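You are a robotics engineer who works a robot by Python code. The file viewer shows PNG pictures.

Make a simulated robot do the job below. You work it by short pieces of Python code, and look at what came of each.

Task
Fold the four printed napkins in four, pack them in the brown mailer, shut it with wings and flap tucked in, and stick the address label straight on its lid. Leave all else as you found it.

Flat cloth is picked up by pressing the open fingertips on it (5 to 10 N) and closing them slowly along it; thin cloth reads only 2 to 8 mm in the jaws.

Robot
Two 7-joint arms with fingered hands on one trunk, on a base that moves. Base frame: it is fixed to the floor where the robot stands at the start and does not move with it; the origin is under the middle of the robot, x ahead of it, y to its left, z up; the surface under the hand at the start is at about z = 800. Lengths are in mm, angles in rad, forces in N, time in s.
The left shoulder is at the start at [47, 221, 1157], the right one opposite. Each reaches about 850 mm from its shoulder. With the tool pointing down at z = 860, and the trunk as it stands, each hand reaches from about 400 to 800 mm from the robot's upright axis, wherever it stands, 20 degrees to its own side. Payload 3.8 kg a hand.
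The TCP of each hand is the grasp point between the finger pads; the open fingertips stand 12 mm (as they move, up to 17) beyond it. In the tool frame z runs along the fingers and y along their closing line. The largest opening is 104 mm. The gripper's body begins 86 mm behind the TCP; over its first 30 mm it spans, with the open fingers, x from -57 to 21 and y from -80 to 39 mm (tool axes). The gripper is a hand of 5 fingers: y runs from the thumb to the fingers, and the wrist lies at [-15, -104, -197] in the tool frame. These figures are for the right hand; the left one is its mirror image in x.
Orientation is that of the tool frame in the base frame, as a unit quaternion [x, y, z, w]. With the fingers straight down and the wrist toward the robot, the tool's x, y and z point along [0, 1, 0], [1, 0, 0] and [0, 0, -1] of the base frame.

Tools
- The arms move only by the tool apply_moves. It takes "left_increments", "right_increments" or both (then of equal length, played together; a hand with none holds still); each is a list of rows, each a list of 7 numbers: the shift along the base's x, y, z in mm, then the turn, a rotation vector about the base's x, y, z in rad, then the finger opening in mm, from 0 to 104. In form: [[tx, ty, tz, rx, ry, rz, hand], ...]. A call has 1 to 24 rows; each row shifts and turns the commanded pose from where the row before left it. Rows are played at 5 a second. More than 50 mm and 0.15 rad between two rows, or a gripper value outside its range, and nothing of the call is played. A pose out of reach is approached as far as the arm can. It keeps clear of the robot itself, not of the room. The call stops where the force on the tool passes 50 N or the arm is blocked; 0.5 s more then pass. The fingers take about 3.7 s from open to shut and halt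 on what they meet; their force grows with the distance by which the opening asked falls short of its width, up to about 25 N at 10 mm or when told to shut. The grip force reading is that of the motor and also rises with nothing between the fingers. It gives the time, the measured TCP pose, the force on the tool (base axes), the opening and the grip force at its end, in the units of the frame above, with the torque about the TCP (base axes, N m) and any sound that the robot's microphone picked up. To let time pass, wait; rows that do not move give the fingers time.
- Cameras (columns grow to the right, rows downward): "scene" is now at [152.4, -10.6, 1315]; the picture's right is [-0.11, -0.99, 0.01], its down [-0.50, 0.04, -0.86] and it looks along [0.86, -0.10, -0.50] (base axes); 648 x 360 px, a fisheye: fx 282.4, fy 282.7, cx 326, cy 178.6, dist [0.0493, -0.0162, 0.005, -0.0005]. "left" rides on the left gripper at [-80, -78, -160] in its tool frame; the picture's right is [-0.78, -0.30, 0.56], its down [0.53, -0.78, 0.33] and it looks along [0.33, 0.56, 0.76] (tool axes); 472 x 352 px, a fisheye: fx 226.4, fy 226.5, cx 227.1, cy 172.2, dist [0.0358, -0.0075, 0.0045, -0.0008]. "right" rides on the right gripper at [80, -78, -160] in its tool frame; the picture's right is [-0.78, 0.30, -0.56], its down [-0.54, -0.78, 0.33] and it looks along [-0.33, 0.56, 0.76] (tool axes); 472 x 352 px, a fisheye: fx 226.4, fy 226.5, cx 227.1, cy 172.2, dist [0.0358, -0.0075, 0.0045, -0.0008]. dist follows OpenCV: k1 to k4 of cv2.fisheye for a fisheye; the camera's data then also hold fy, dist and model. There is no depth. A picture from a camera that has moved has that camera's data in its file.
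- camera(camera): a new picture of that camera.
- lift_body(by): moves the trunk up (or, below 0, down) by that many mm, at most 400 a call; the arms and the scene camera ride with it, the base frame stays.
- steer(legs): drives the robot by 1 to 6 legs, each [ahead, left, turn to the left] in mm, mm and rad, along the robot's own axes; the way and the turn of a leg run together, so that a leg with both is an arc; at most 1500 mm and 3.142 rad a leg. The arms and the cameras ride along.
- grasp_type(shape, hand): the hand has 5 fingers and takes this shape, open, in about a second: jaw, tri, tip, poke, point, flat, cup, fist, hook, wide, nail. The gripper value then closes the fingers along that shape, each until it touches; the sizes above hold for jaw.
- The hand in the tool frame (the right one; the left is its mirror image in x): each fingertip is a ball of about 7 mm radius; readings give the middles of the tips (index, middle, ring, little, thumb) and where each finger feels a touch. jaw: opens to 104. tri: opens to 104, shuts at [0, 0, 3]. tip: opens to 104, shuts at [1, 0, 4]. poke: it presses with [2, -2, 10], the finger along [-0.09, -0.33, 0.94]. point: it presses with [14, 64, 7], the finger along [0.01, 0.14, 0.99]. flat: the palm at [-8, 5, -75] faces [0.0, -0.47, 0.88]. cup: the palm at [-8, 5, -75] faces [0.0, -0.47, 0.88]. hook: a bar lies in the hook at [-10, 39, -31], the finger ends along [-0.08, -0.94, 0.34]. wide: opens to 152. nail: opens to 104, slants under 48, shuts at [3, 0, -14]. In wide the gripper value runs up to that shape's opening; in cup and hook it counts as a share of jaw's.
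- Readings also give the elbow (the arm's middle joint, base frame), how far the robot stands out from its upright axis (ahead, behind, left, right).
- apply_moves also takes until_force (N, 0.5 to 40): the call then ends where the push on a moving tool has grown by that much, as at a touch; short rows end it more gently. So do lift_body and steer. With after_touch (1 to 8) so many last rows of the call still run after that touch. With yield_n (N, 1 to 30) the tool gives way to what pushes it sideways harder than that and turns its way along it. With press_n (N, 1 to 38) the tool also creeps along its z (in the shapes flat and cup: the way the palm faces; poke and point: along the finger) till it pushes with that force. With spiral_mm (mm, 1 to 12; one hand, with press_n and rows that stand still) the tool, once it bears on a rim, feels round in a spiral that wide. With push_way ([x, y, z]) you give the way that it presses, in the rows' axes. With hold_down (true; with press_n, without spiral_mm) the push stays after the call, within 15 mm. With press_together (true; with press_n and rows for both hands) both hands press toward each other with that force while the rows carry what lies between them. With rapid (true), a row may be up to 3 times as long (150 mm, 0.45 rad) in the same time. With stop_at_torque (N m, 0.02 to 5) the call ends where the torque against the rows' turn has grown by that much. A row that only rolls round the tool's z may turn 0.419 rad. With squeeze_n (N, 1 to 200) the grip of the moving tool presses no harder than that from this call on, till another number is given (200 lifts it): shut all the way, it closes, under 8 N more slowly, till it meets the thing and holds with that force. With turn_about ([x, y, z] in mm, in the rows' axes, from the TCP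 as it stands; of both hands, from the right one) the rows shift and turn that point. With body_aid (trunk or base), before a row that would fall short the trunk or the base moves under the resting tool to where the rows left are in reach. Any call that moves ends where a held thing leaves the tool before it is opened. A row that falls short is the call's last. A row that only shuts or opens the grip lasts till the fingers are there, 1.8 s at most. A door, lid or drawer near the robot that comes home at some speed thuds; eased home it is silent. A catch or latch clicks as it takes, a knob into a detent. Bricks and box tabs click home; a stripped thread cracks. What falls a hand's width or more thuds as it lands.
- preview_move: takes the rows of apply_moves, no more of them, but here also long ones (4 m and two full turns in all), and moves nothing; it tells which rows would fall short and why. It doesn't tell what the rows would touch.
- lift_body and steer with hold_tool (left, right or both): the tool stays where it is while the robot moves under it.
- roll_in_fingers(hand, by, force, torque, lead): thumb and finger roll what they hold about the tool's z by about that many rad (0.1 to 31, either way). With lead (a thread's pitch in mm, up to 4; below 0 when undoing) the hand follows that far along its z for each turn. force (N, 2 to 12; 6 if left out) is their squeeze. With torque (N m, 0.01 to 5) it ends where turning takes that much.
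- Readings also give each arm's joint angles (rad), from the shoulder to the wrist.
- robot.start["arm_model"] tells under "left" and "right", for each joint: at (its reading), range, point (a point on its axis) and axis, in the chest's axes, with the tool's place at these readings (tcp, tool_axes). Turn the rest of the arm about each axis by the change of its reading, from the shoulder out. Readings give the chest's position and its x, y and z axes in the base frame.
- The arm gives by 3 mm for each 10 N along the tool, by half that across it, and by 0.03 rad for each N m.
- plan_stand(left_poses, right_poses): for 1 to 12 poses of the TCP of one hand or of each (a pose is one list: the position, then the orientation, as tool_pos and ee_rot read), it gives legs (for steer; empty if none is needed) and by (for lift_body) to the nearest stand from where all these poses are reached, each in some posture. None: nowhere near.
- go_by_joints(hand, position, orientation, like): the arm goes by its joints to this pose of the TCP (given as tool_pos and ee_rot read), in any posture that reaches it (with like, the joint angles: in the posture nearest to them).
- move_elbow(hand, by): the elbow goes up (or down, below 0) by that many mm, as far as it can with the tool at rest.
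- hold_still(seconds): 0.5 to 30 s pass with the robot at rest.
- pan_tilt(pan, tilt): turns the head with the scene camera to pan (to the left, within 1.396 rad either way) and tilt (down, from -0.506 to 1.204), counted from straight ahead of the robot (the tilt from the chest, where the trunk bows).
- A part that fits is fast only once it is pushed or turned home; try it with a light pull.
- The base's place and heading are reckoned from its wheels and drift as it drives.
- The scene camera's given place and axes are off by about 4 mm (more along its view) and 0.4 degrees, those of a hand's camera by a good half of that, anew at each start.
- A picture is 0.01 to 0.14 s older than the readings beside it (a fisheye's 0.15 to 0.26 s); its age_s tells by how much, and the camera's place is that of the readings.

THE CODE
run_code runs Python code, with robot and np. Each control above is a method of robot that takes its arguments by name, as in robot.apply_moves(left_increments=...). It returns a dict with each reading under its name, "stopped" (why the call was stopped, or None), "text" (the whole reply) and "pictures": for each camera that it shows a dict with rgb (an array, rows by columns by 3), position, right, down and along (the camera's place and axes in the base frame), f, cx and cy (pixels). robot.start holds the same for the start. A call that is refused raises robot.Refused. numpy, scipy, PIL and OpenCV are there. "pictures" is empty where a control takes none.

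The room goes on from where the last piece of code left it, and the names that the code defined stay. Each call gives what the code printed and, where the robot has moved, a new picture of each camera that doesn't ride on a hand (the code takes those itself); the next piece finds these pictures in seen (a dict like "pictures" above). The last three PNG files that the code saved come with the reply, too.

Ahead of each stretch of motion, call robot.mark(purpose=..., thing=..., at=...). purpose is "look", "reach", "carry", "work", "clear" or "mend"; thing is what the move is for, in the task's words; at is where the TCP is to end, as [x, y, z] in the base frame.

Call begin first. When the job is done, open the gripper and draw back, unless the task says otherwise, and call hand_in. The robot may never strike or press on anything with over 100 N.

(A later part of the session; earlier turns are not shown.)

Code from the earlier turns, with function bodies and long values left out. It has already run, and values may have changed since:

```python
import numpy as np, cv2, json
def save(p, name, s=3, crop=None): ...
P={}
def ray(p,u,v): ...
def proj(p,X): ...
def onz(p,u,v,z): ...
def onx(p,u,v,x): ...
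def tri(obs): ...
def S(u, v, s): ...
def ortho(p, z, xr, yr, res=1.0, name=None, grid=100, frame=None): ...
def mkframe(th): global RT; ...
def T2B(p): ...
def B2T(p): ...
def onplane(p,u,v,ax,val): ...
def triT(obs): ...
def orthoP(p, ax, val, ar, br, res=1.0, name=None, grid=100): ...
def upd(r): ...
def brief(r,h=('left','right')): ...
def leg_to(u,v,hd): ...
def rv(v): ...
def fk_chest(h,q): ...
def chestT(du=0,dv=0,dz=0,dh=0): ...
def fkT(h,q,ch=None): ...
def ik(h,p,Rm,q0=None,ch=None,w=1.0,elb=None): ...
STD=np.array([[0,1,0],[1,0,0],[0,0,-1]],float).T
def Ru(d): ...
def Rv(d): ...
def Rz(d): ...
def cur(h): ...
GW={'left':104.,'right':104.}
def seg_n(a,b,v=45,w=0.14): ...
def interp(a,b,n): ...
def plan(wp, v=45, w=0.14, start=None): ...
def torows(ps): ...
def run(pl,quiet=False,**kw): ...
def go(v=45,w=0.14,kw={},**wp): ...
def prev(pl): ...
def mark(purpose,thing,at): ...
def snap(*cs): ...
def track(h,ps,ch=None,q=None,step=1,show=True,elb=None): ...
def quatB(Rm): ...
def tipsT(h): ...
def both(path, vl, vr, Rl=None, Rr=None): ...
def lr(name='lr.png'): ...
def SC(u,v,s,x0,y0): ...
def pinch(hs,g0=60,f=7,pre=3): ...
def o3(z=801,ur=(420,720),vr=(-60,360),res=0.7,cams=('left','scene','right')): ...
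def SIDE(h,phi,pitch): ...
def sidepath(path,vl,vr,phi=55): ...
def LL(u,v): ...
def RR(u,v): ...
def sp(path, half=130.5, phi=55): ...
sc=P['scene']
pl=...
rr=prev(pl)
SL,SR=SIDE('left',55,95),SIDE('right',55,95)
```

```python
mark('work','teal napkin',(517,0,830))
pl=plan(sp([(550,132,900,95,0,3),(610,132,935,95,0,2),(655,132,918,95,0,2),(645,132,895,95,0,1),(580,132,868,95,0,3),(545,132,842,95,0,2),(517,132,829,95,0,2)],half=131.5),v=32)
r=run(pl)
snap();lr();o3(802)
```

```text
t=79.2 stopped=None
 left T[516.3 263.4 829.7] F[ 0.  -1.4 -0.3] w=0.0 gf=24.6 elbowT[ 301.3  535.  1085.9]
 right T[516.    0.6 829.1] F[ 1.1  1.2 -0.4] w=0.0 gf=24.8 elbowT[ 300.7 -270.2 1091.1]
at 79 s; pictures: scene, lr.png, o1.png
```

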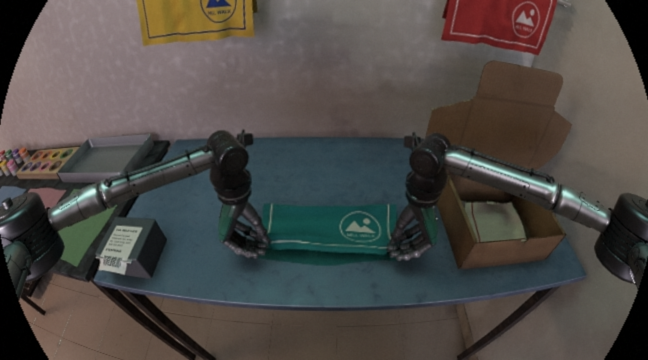

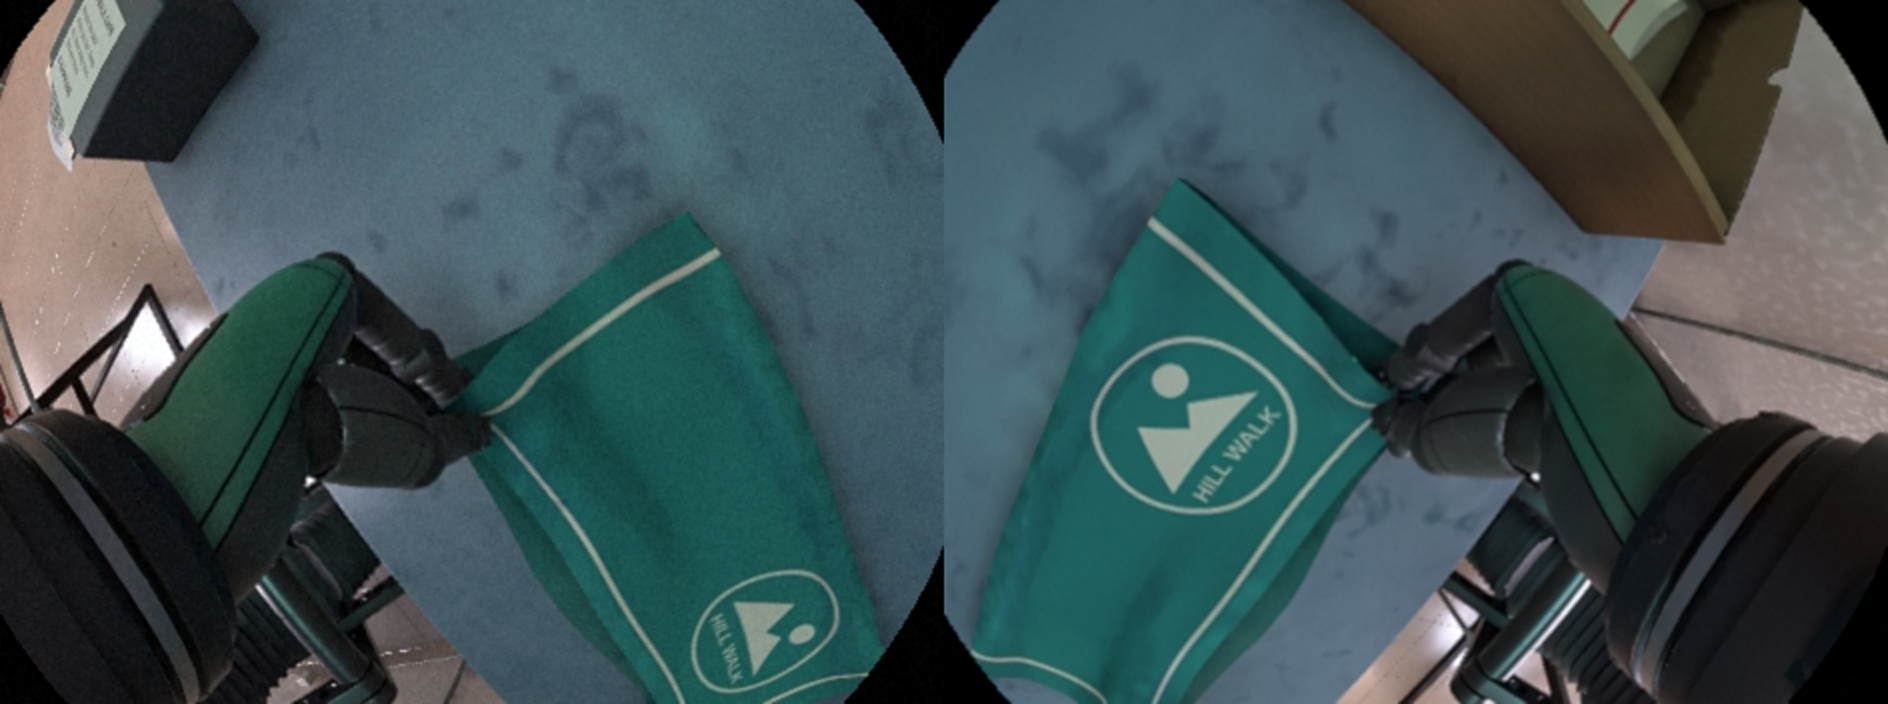

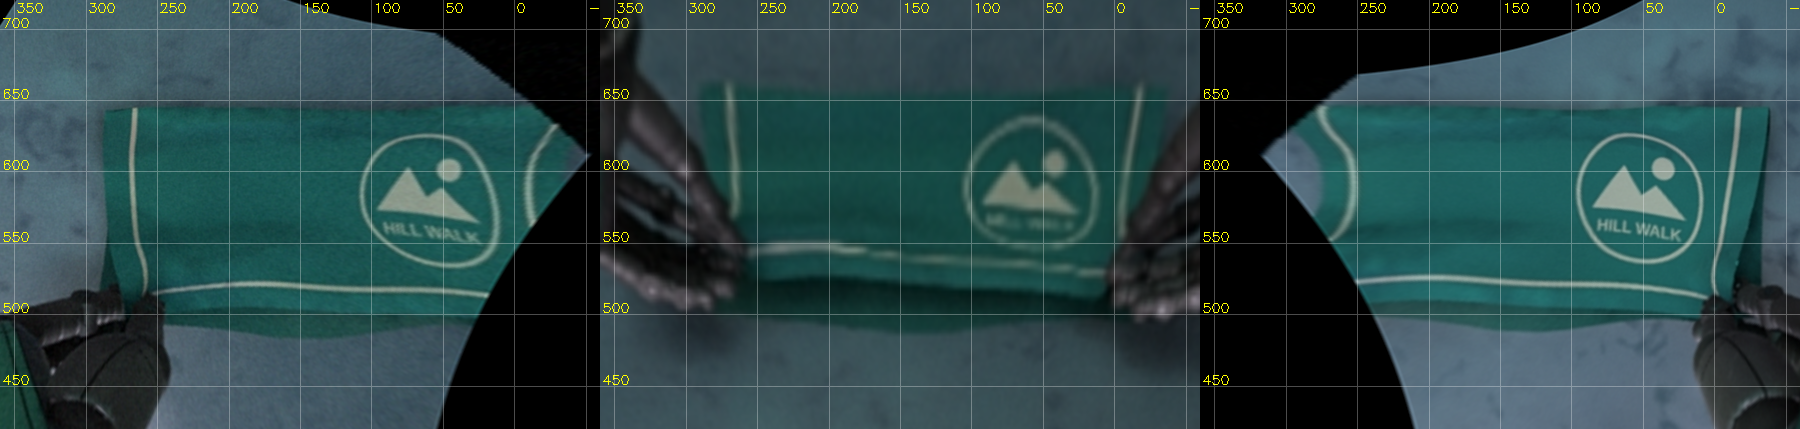

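```python
r=run(plan({'left':[((507,263,826),SL,0,2)],'right':[((511,0,826),SR,0,2)]}),quiet=True)
mark('clear','teal napkin',(515,-30,880))
r=run(plan({'left':[((507,263,828),SL,16,3),((507,268,832),SL,28,2),((507,298,840),SL,34,3),((515,315,890),SL,40,2)],
            'right':[((511,0,828),SR,16,3),((511,-5,832),SR,28,2),((511,-32,840),SR,34,3),((515,-35,890),SR,40,2)]}))
snap();lr();o3(802)
```

```text
t=82.8 stopped=None
 left T[514.8 315.  890.1] F[ 0.2  0.1 -0.4] w=39.0 gf=0.0 elbowT[ 278.2  566.5 1114.1]
 right T[514.9 -35.7 889.2] F[ 1.  -0.1 -0.4] w=39.3 gf=0.1 elbowT[ 284.2 -293.9 1117. ]
at 83 s; pictures: scene, lr.png, o1.png
```

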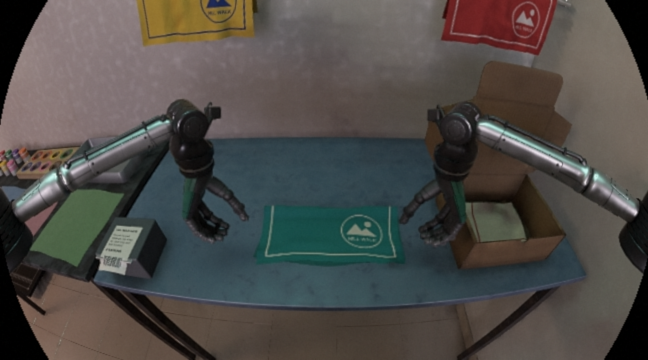

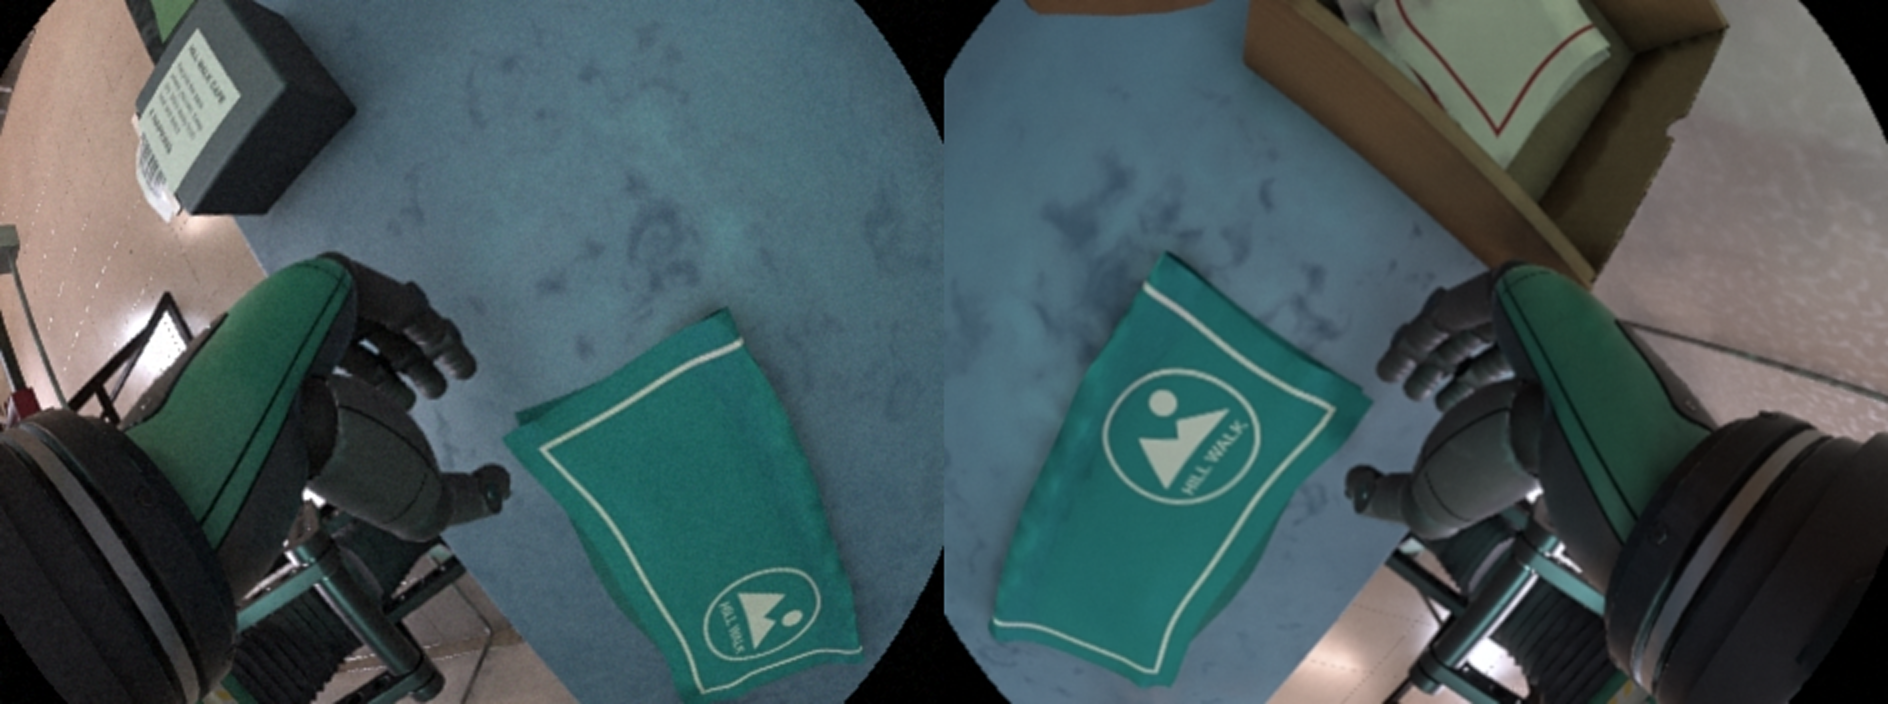

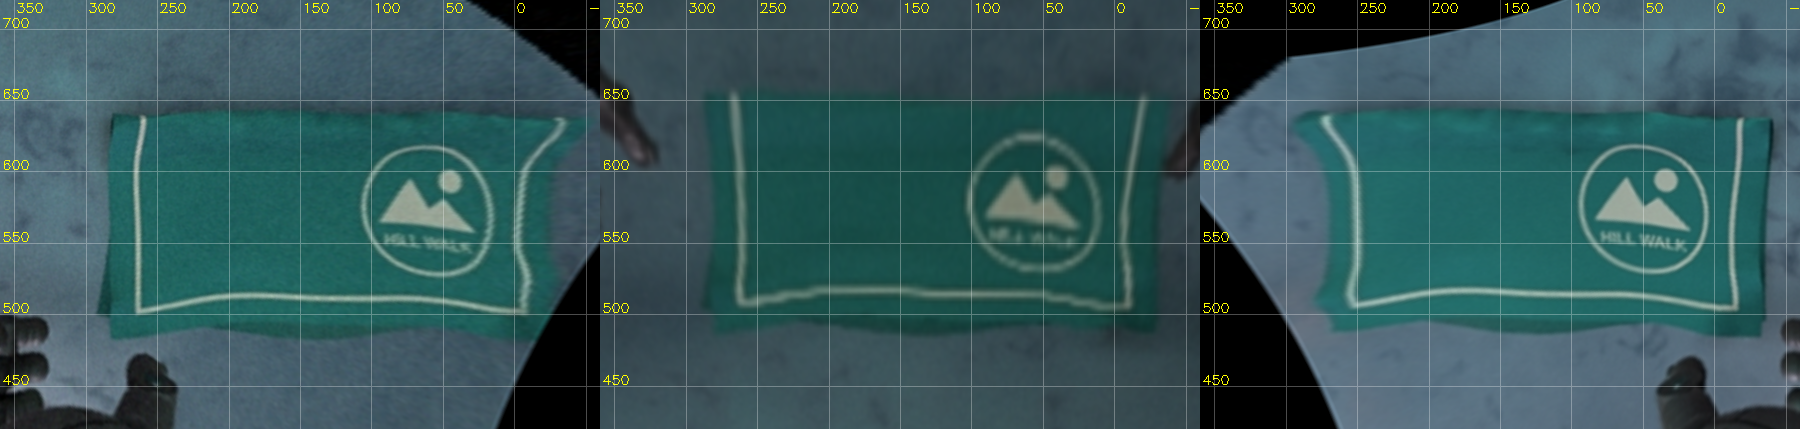

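```python
RN=Rz(-90)@STD
pl=plan({'right':[((545,60,880),Ru(12)@RN,60),((560,120,835),RN,60),((560,120,808),RN,60),((555,110,900),Ru(5)@RN,0),((548,40,990),Ru(10)@RN,0),((546,-80,990),Ru(15)@RN,0),((546,-230,935),Ru(20)@RN,0),((546,-330,850),Ru(25)@RN,0)]})
print(pl['right'][-1][1][:,2])
track('right',pl['right'],step=2);prev(pl);
```

```text
[ 0.   0.4 -0.9]
0 [514.9 -35.7 889.2] q [1.49, 0.88, -1.44, 1.76, 1.48, -1.65, 2.43] e 0.0 0.00 elb [ 284.8 -293.8 1117. ] wr [ 519.8  -63.2 1111.2]
2 [535.   28.1 883.1] q [1.57, 0.54, -1.55, 1.61, 1.33, -1.81, 2.63] e 0.0 0.00 elb [ 343.2 -212.8 1121.5] wr [ 526.5   60.1 1104.3]
4 [552.5  90.  857.5] q [1.57, 0.17, -1.66, 1.27, 1.24, -1.91, 2.67] e 0.0 0.00 elb [ 370.3 -105.9 1115.5] wr [ 537.4  173.3 1064.6]
6 [560. 120. 808.] q [1.49, -0.08, -1.76, 0.94, 1.18, -1.88, 2.61] e 0.0 0.00 elb [ 361.7  -35.4 1091. ] wr [ 544.9  224.5 1005.3]
8 [556.7 113.3 869.3] q [1.59, 0.05, -1.67, 1.15, 1.24, -1.96, 2.65] e 0.0 0.00 elb [ 371.2  -71.5 1120.3] wr [ 541.6  206.1 1072.3]
10 [552.7  86.7 930. ] q [1.72, 0.2, -1.65, 1.34, 1.37, -1.98, 2.66] e 0.0 0.00 elb [ 372.3 -116.4 1160.2] wr [ 537.6  167.5 1138.1]
12 [548.  40. 990.] q [1.87, 0.39, -1.66, 1.5, 1.5, -1.98, 2.63] e 0.0 0.00 elb [ 358.1 -170.4 1201.2] wr [ 532.9  108.6 1202.4]
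14 [546.7 -40.  990. ] q [1.88, 0.66, -1.66, 1.65, 1.48, -1.92, 2.51] e 0.0 0.00 elb [ 326.5 -241.3 1198.2] wr [ 531.6   16.2 1206. ]
16 [ 546.  -117.5  976.2] q [1.87, 0.88, -1.67, 1.71, 1.43, -1.84, 2.36] e 0.0 0.00 elb [ 286.7 -293.2 1188.1] wr [ 530.9  -72.4 1194.9]
18 [ 546.  -192.5  948.8] q [1.84, 1.06, -1.7, 1.69, 1.37, -1.73, 2.18] e 0.0 0.00 elb [ 248.8 -326.6 1175. ] wr [ 530.9 -157.  1169.1]
20 [ 546.  -263.3  906.7] q [1.77, 1.17, -1.74, 1.59, 1.35, -1.58, 2.0] e 0.0 0.00 elb [ 220.7 -344.7 1161.2] wr [ 530.9 -239.1 1128.6]
22 [ 546. -330.  850.] q [1.67, 1.21, -1.77, 1.4, 1.39, -1.39, 1.8] e 0.0 0.00 elb [ 211.3 -349.4 1146.1] wr [ 530.9 -318.7 1072.9]
22 rows: every row is in reach
right fingertips at the last pose, as now bent (base frame): [[387.0, -529.0, 835.0], [371.0, -523.0, 835.0], [354.0, -518.0, 839.0], [338.0, -519.0, 849.0], [398.0, -480.0, 859.0]]
at 83 s; pictures: scene
```

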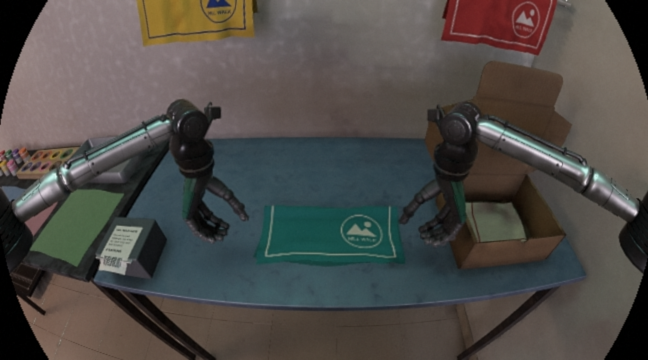

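```python
RNp=Ru(-1.2)@RN
mark('reach','teal napkin',(562,120,810))
pl=plan({'right':[((545,60,880),Ru(10)@RN,60),((562,120,835),RNp,60),((562,120,817),RNp,60)],
         'left':[((550,410,1020),SIDE('left',55,72),60),((590,430,1090),SIDE('left',55,52),70),((600,430,1115),SIDE('left',55,45),70)]})
r=run(pl)
r=run(plan({'right':[((562,120,805),RNp,60,5)]}),until_force=2.5)
snap('right','scene');o3(802,cams=('scene','right'));print(tipsT('right'))
```

```text
t=85.6 stopped=None
 right T[561.6 120.7 817.4] F[0.3 0.  0.1] w=58.2 gf=0.0 elbowT[ 361.2  -31.9 1092.1]
 left T[ 599.5  430.7 1113.7] F[ 0.6 -0.6 -1. ] w=70.2 gf=0.1 elbowT[ 173.9  633.4 1160. ]
t=87.0 stopped=stopped in row 4 (right hand): the force on the tool changed by as much as was asked; the commanded pose now lies on the row's line, as far along as the tool got
 right T[562.5 120.6 811.8] F[ 0.  -0.3  1.1] w=58.0 gf=0.0 elbowT[ 360.2  -29.2 1089.1]
[[568.5  83.2 808.7]
 [551.7  83.4 809. ]
 [534.3  83.3 812. ]
 [520.9  80.9 823.9]
 [562.5 158.9 808.1]]
at 87 s; pictures: scene, o1.png
```

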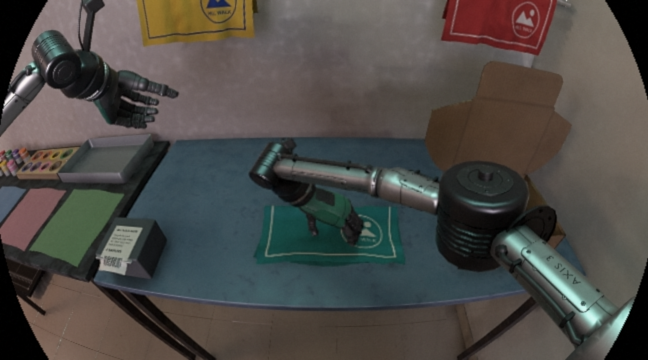

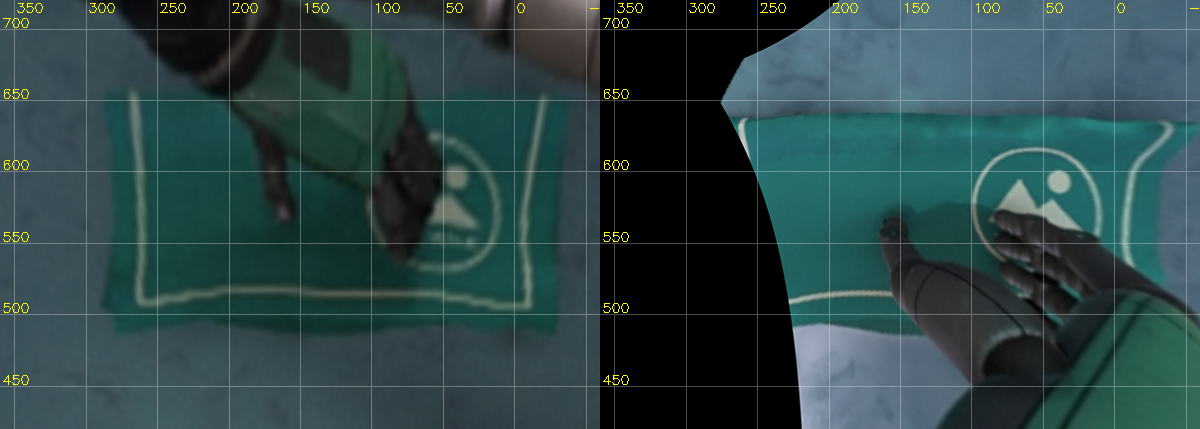

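```python
mark('work','teal napkin',(562,120,810))
def pinch(hs,g0=60,f=7,pre=4):
    gs=[g0]*pre+list(np.arange(g0-6,0,-6))+[0,0]
    for k in range(3):
        rows=[[0,0,0,0,0,0,float(g)] for g in gs]
        r=robot.apply_moves(**{h+'_increments':rows for h in hs},press_n=f);brief(r,hs)
        if r['stopped'] and 'left the tool' in r['stopped']:
            w=max(r[h+'_gripper_width'] for h in hs);gs=[w]+list(np.arange(w-6,0,-6))+[0,0]
        else: break
    for h in hs: GW[h]=0;print(h,r[h+'_fingertips'],r.get(h+'_touch'))
    return r
r=pinch(['right'],f=8)
snap();lr();o3(802)
```

```text
t=92.5 stopped=None
 right T[561.6 121.  809.7] F[0.7 0.6 9.7] w=8.6 gf=25.5 elbowT[ 358.7  -27.7 1087. ]
right [[6.4, 11.1, 2.8], [-11.5, 10.9, 2.5], [-28.2, 8.3, 0.7], [-42.2, 10.1, -11.4], [1.8, -3.1, -0.5]] None
at 93 s; pictures: scene, lr.png, o1.png
```

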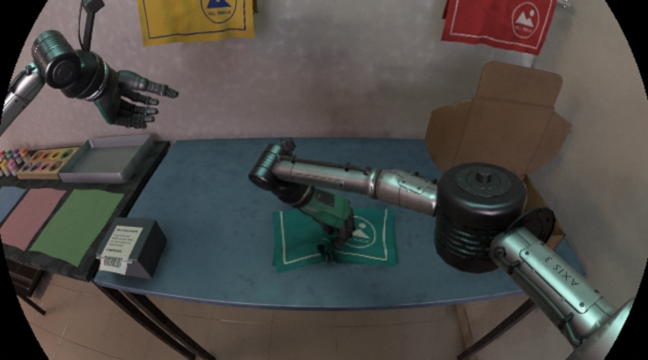

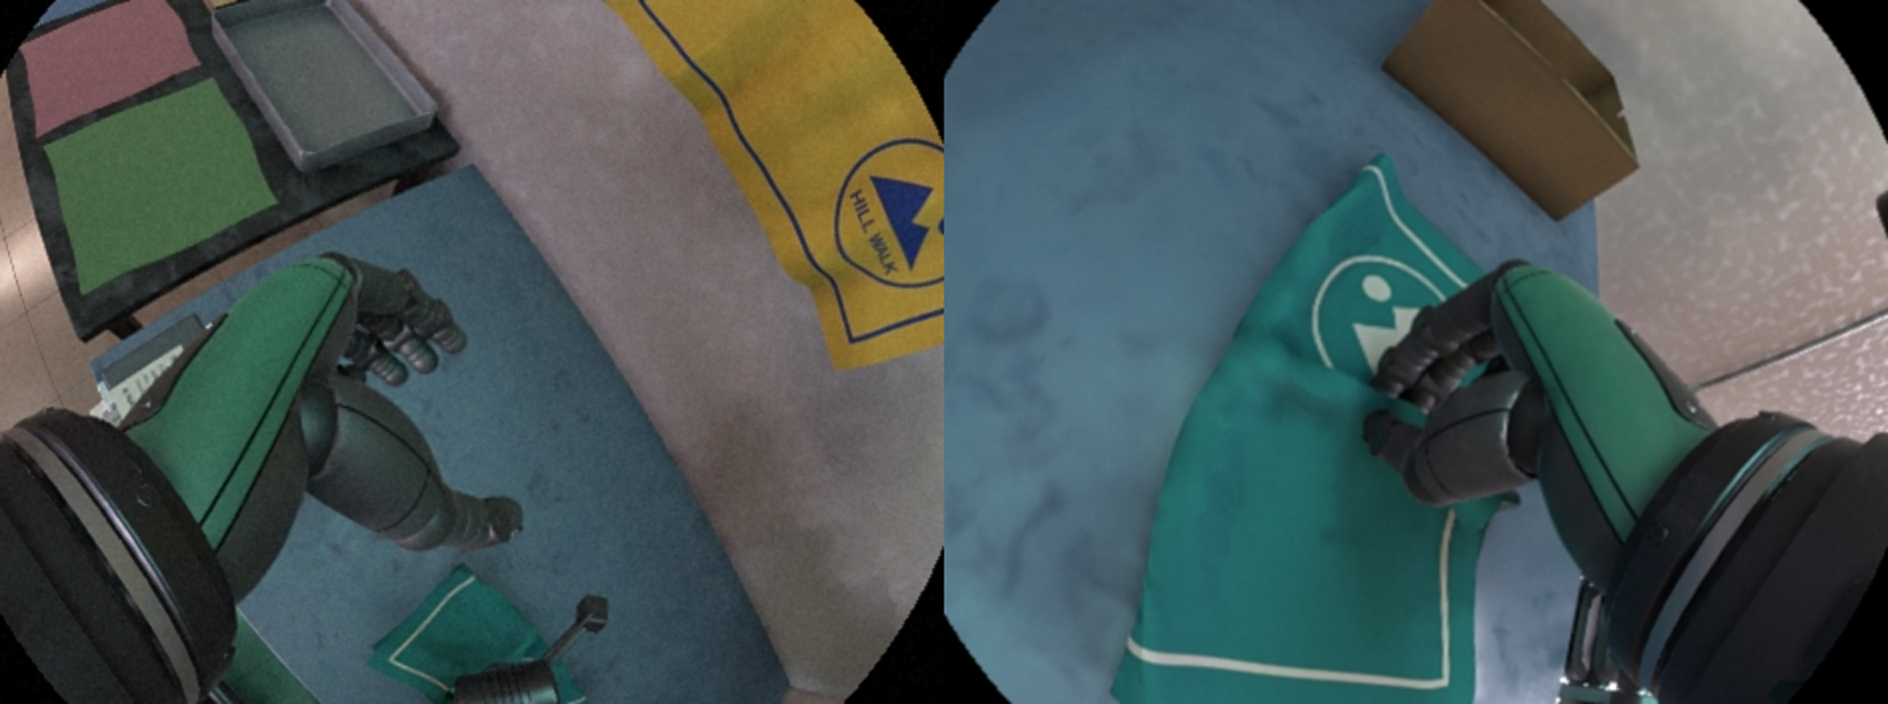

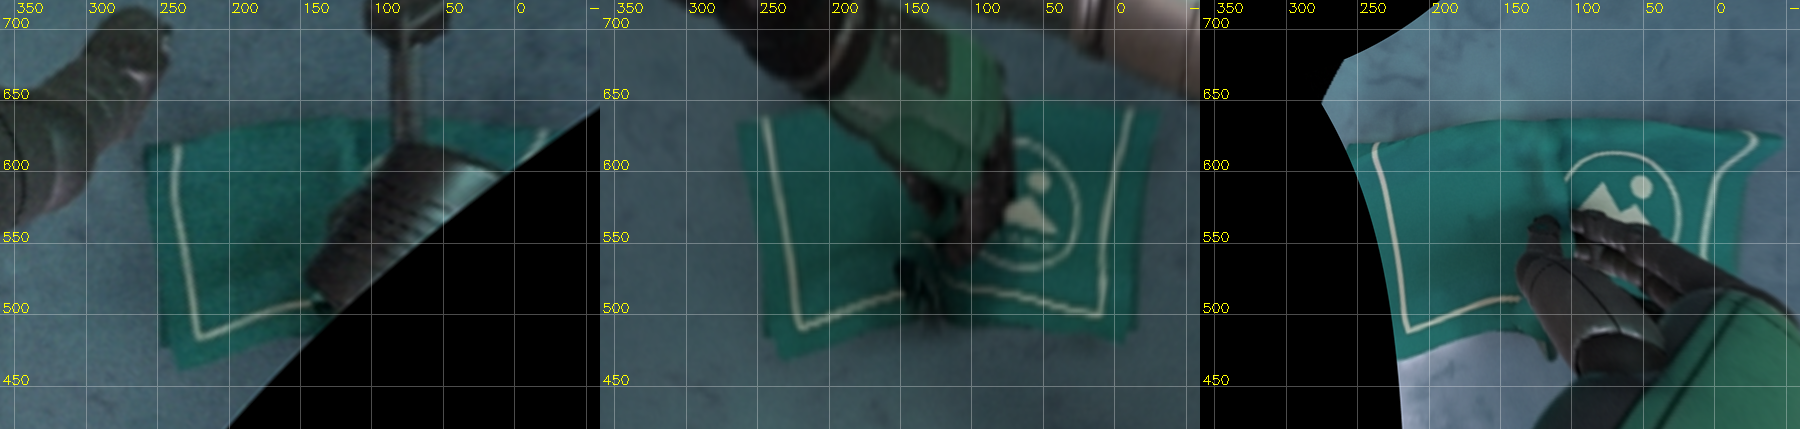

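```python
mark('carry','teal napkin',(546,-330,850))
pl=plan({'right':[((561,120,835),RN,0,2),((556,112,910),Ru(5)@RN,0,3),((551,75,985),Ru(10)@RN,0,3)]},v=32)
r=run(pl)
snap();lr('c1.png');save(P['scene'],'scene.png',5,(200,80,460,300))
```

```text
t=95.0 stopped=None
 right T[551.8  74.  981. ] F[ 0.1 -0.2 -0.4] w=5.5 gf=25.0 elbowT[ 359.1 -130.6 1237.1]
at 95 s; pictures: scene, c1.png, scene.png
```

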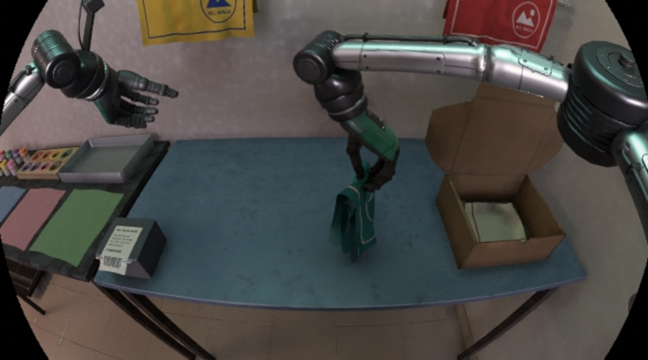

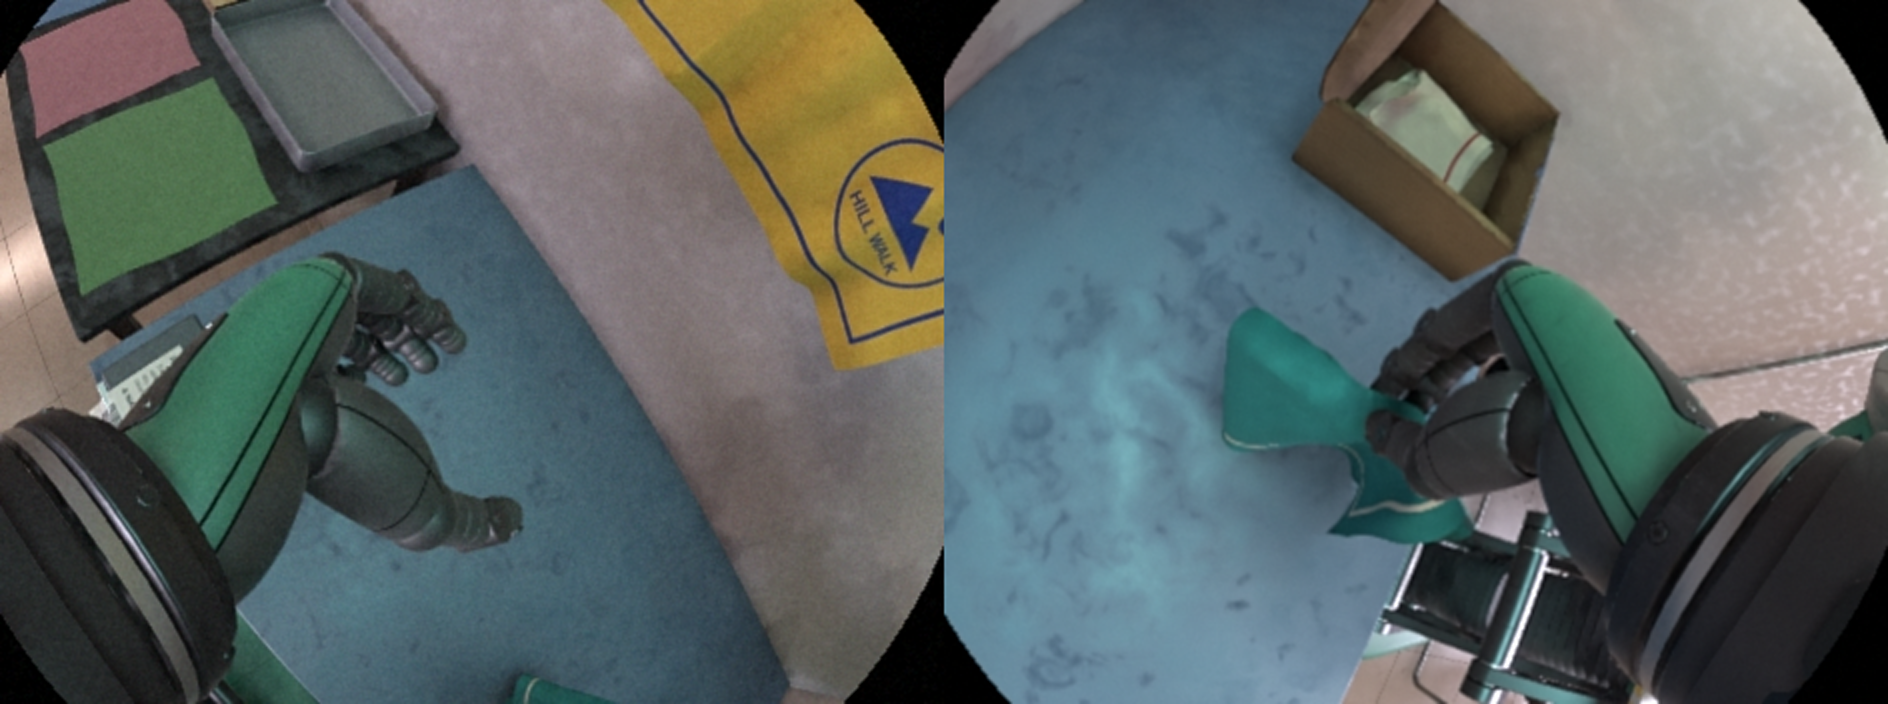

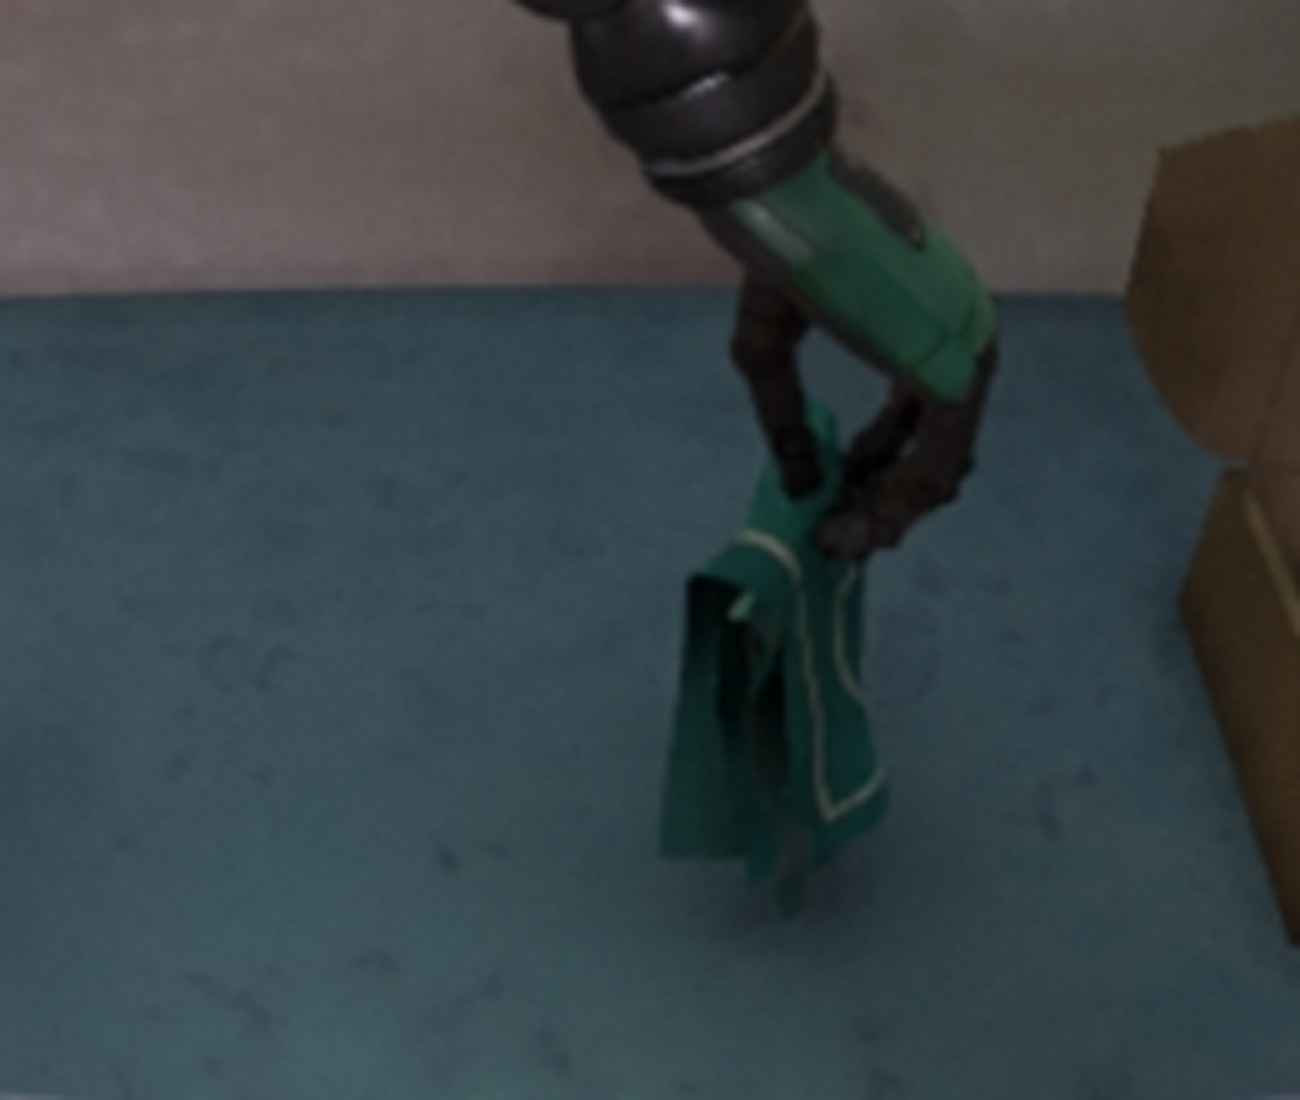

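```python
pl=plan({'right':[((547,-80,986),Ru(14)@RN,0),((546,-165,970),Ru(17)@RN,0),((546,-232,928),Ru(20)@RN,0)]},v=35)
r=run(pl)
snap();lr();save(P['scene'],'scene.png',6,(400,80,620,300))
```

```text
t=100.0 stopped=None
 right T[ 545.1 -231.5  927.7] F[ 0.3  0.1 -0.6] w=5.5 gf=25.1 elbowT[ 233.9 -332.8 1201. ]
at 100 s; pictures: scene, lr.png, scene.png
```

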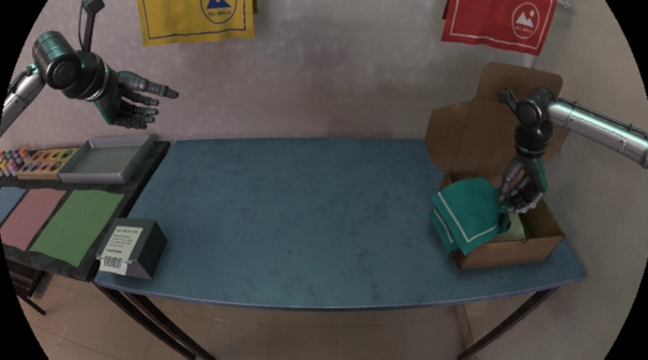

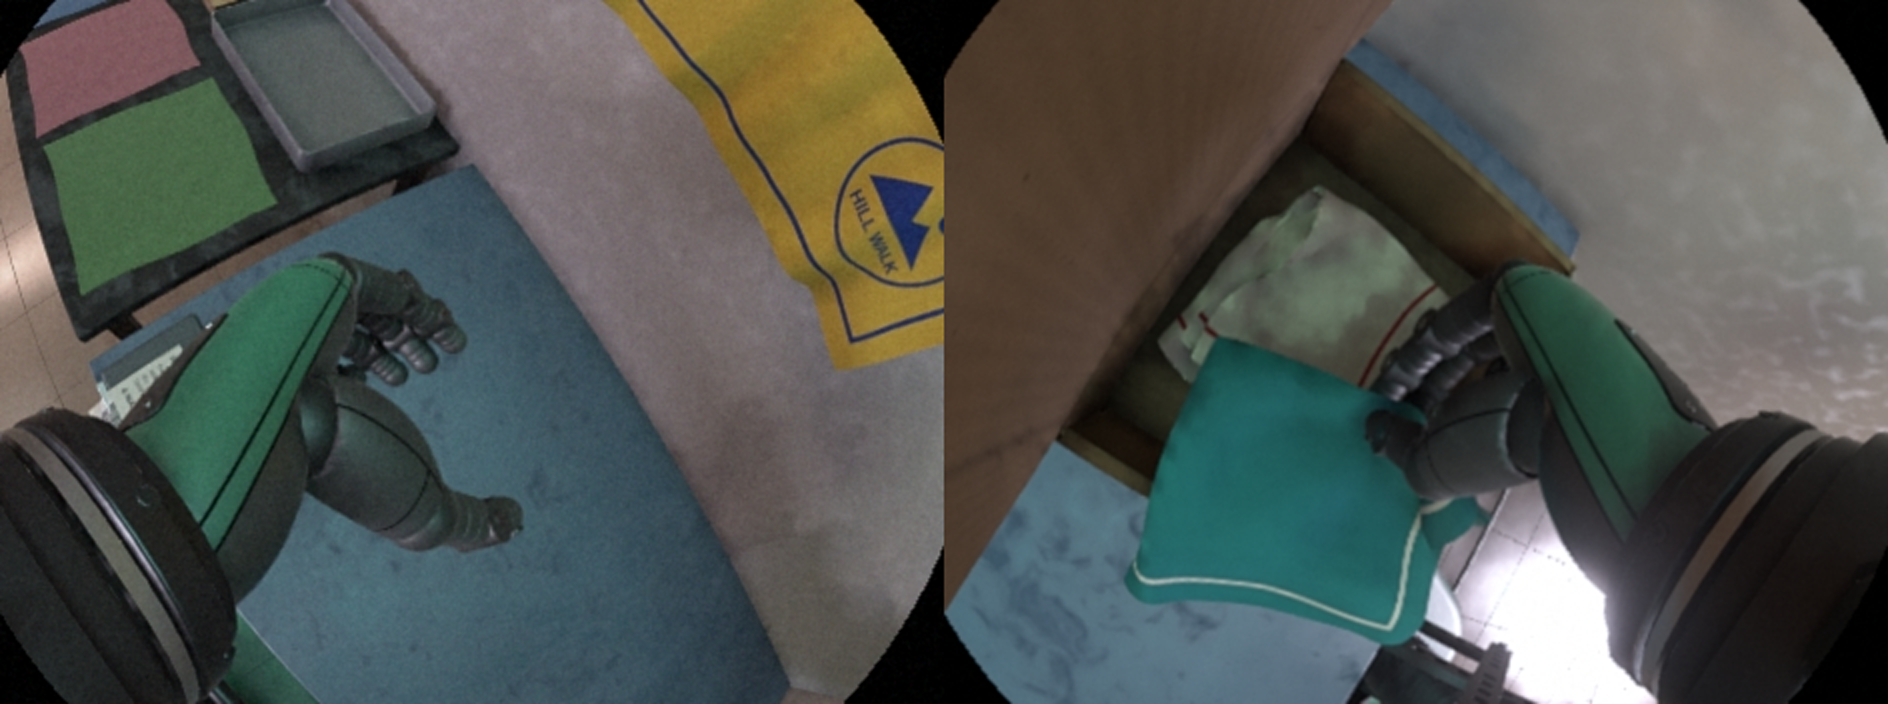

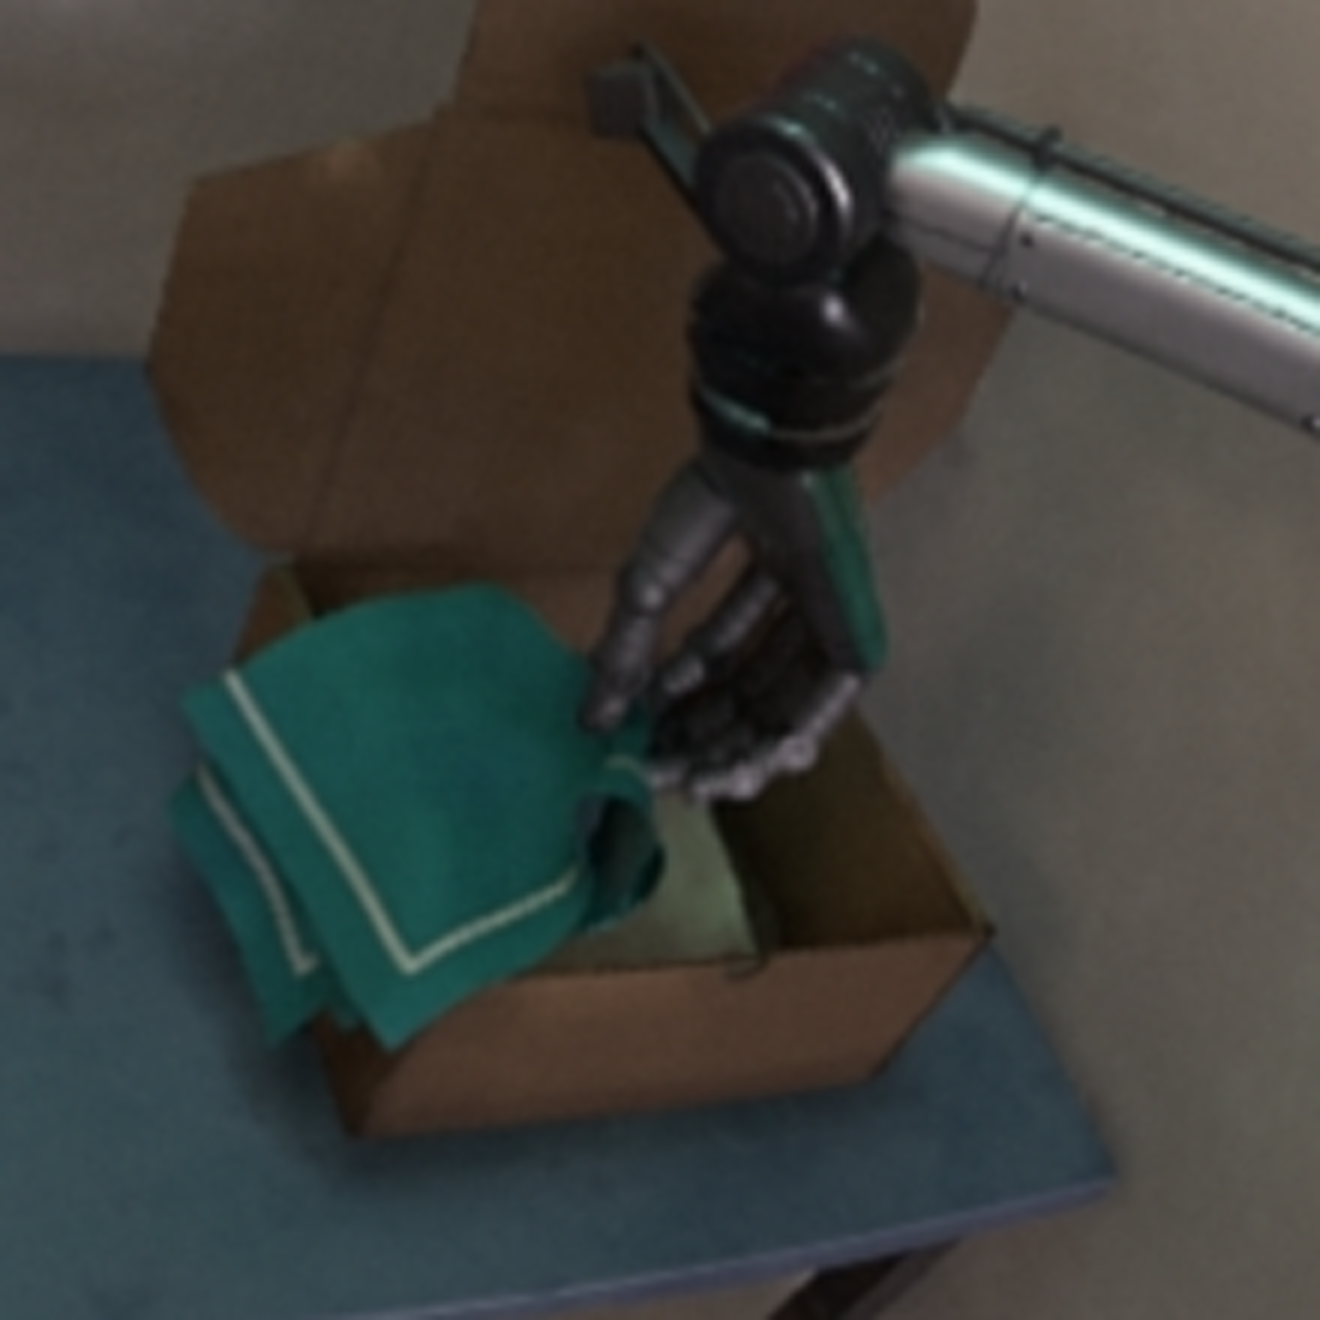

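```python
o3(900,(420,720),(-430,-60),0.6,('right','scene'))
R=P['right'];sc=P['scene']
print('far fold corner',triT([RR(1217,339),(sc,*SC(497,587,6,400,80))]))
print('line far end',triT([RR(1135,570),(sc,*SC(228,672,6,400,80))]))
print('line corner',triT([RR(1395,630),(sc,*SC(411,970,6,400,80))]))
print(B2T(R['position']))
```

```text
far fold corner (array([ 626. , -224.8,  918.5]), array([2.8, 2.8]))
line far end (array([ 607.1, -111.5,  892.2]), array([3.1, 3.1]))
line corner (array([ 468. , -135.1,  895.3]), array([3.7, 3.7]))
[ 625.3 -213.4 1104.4]
at 100 s; pictures: o1.png
```

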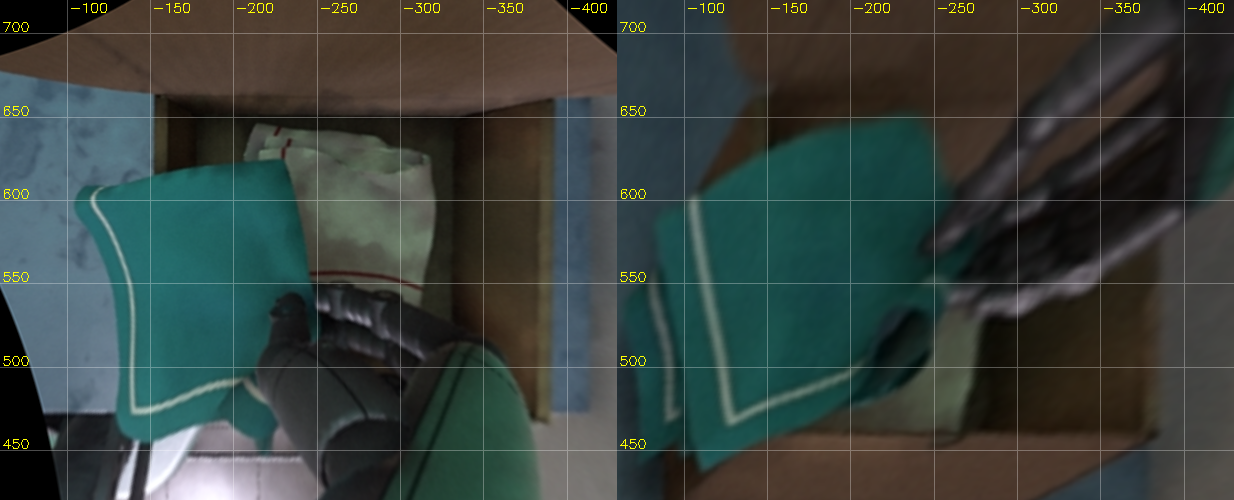

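```python
def RB(tilt,yaw,lean=0): return Rv(lean)@Rz(yaw)@Ru(tilt)@RN
r=go(v=22,right=[((562,-252,922),RB(20,-13,-3),0,3),((562,-288,882),RB(18,-13,-3),0,3),((558,-322,856),RB(15,-11,-3),0,2)])
snap();lr();save(P['scene'],'scene.png',6,(400,80,620,300));o3(820,(420,720),(-430,-60),0.6,('right','scene'))
```

```text
t=103.4 stopped=None
 right T[ 558.4 -322.2  856.6] F[-0.1 -0.  -0.2] w=5.5 gf=24.8 elbowT[ 235.  -335.5 1177.9]
at 103 s; pictures: scene, lr.png, scene.png, o1.png
```

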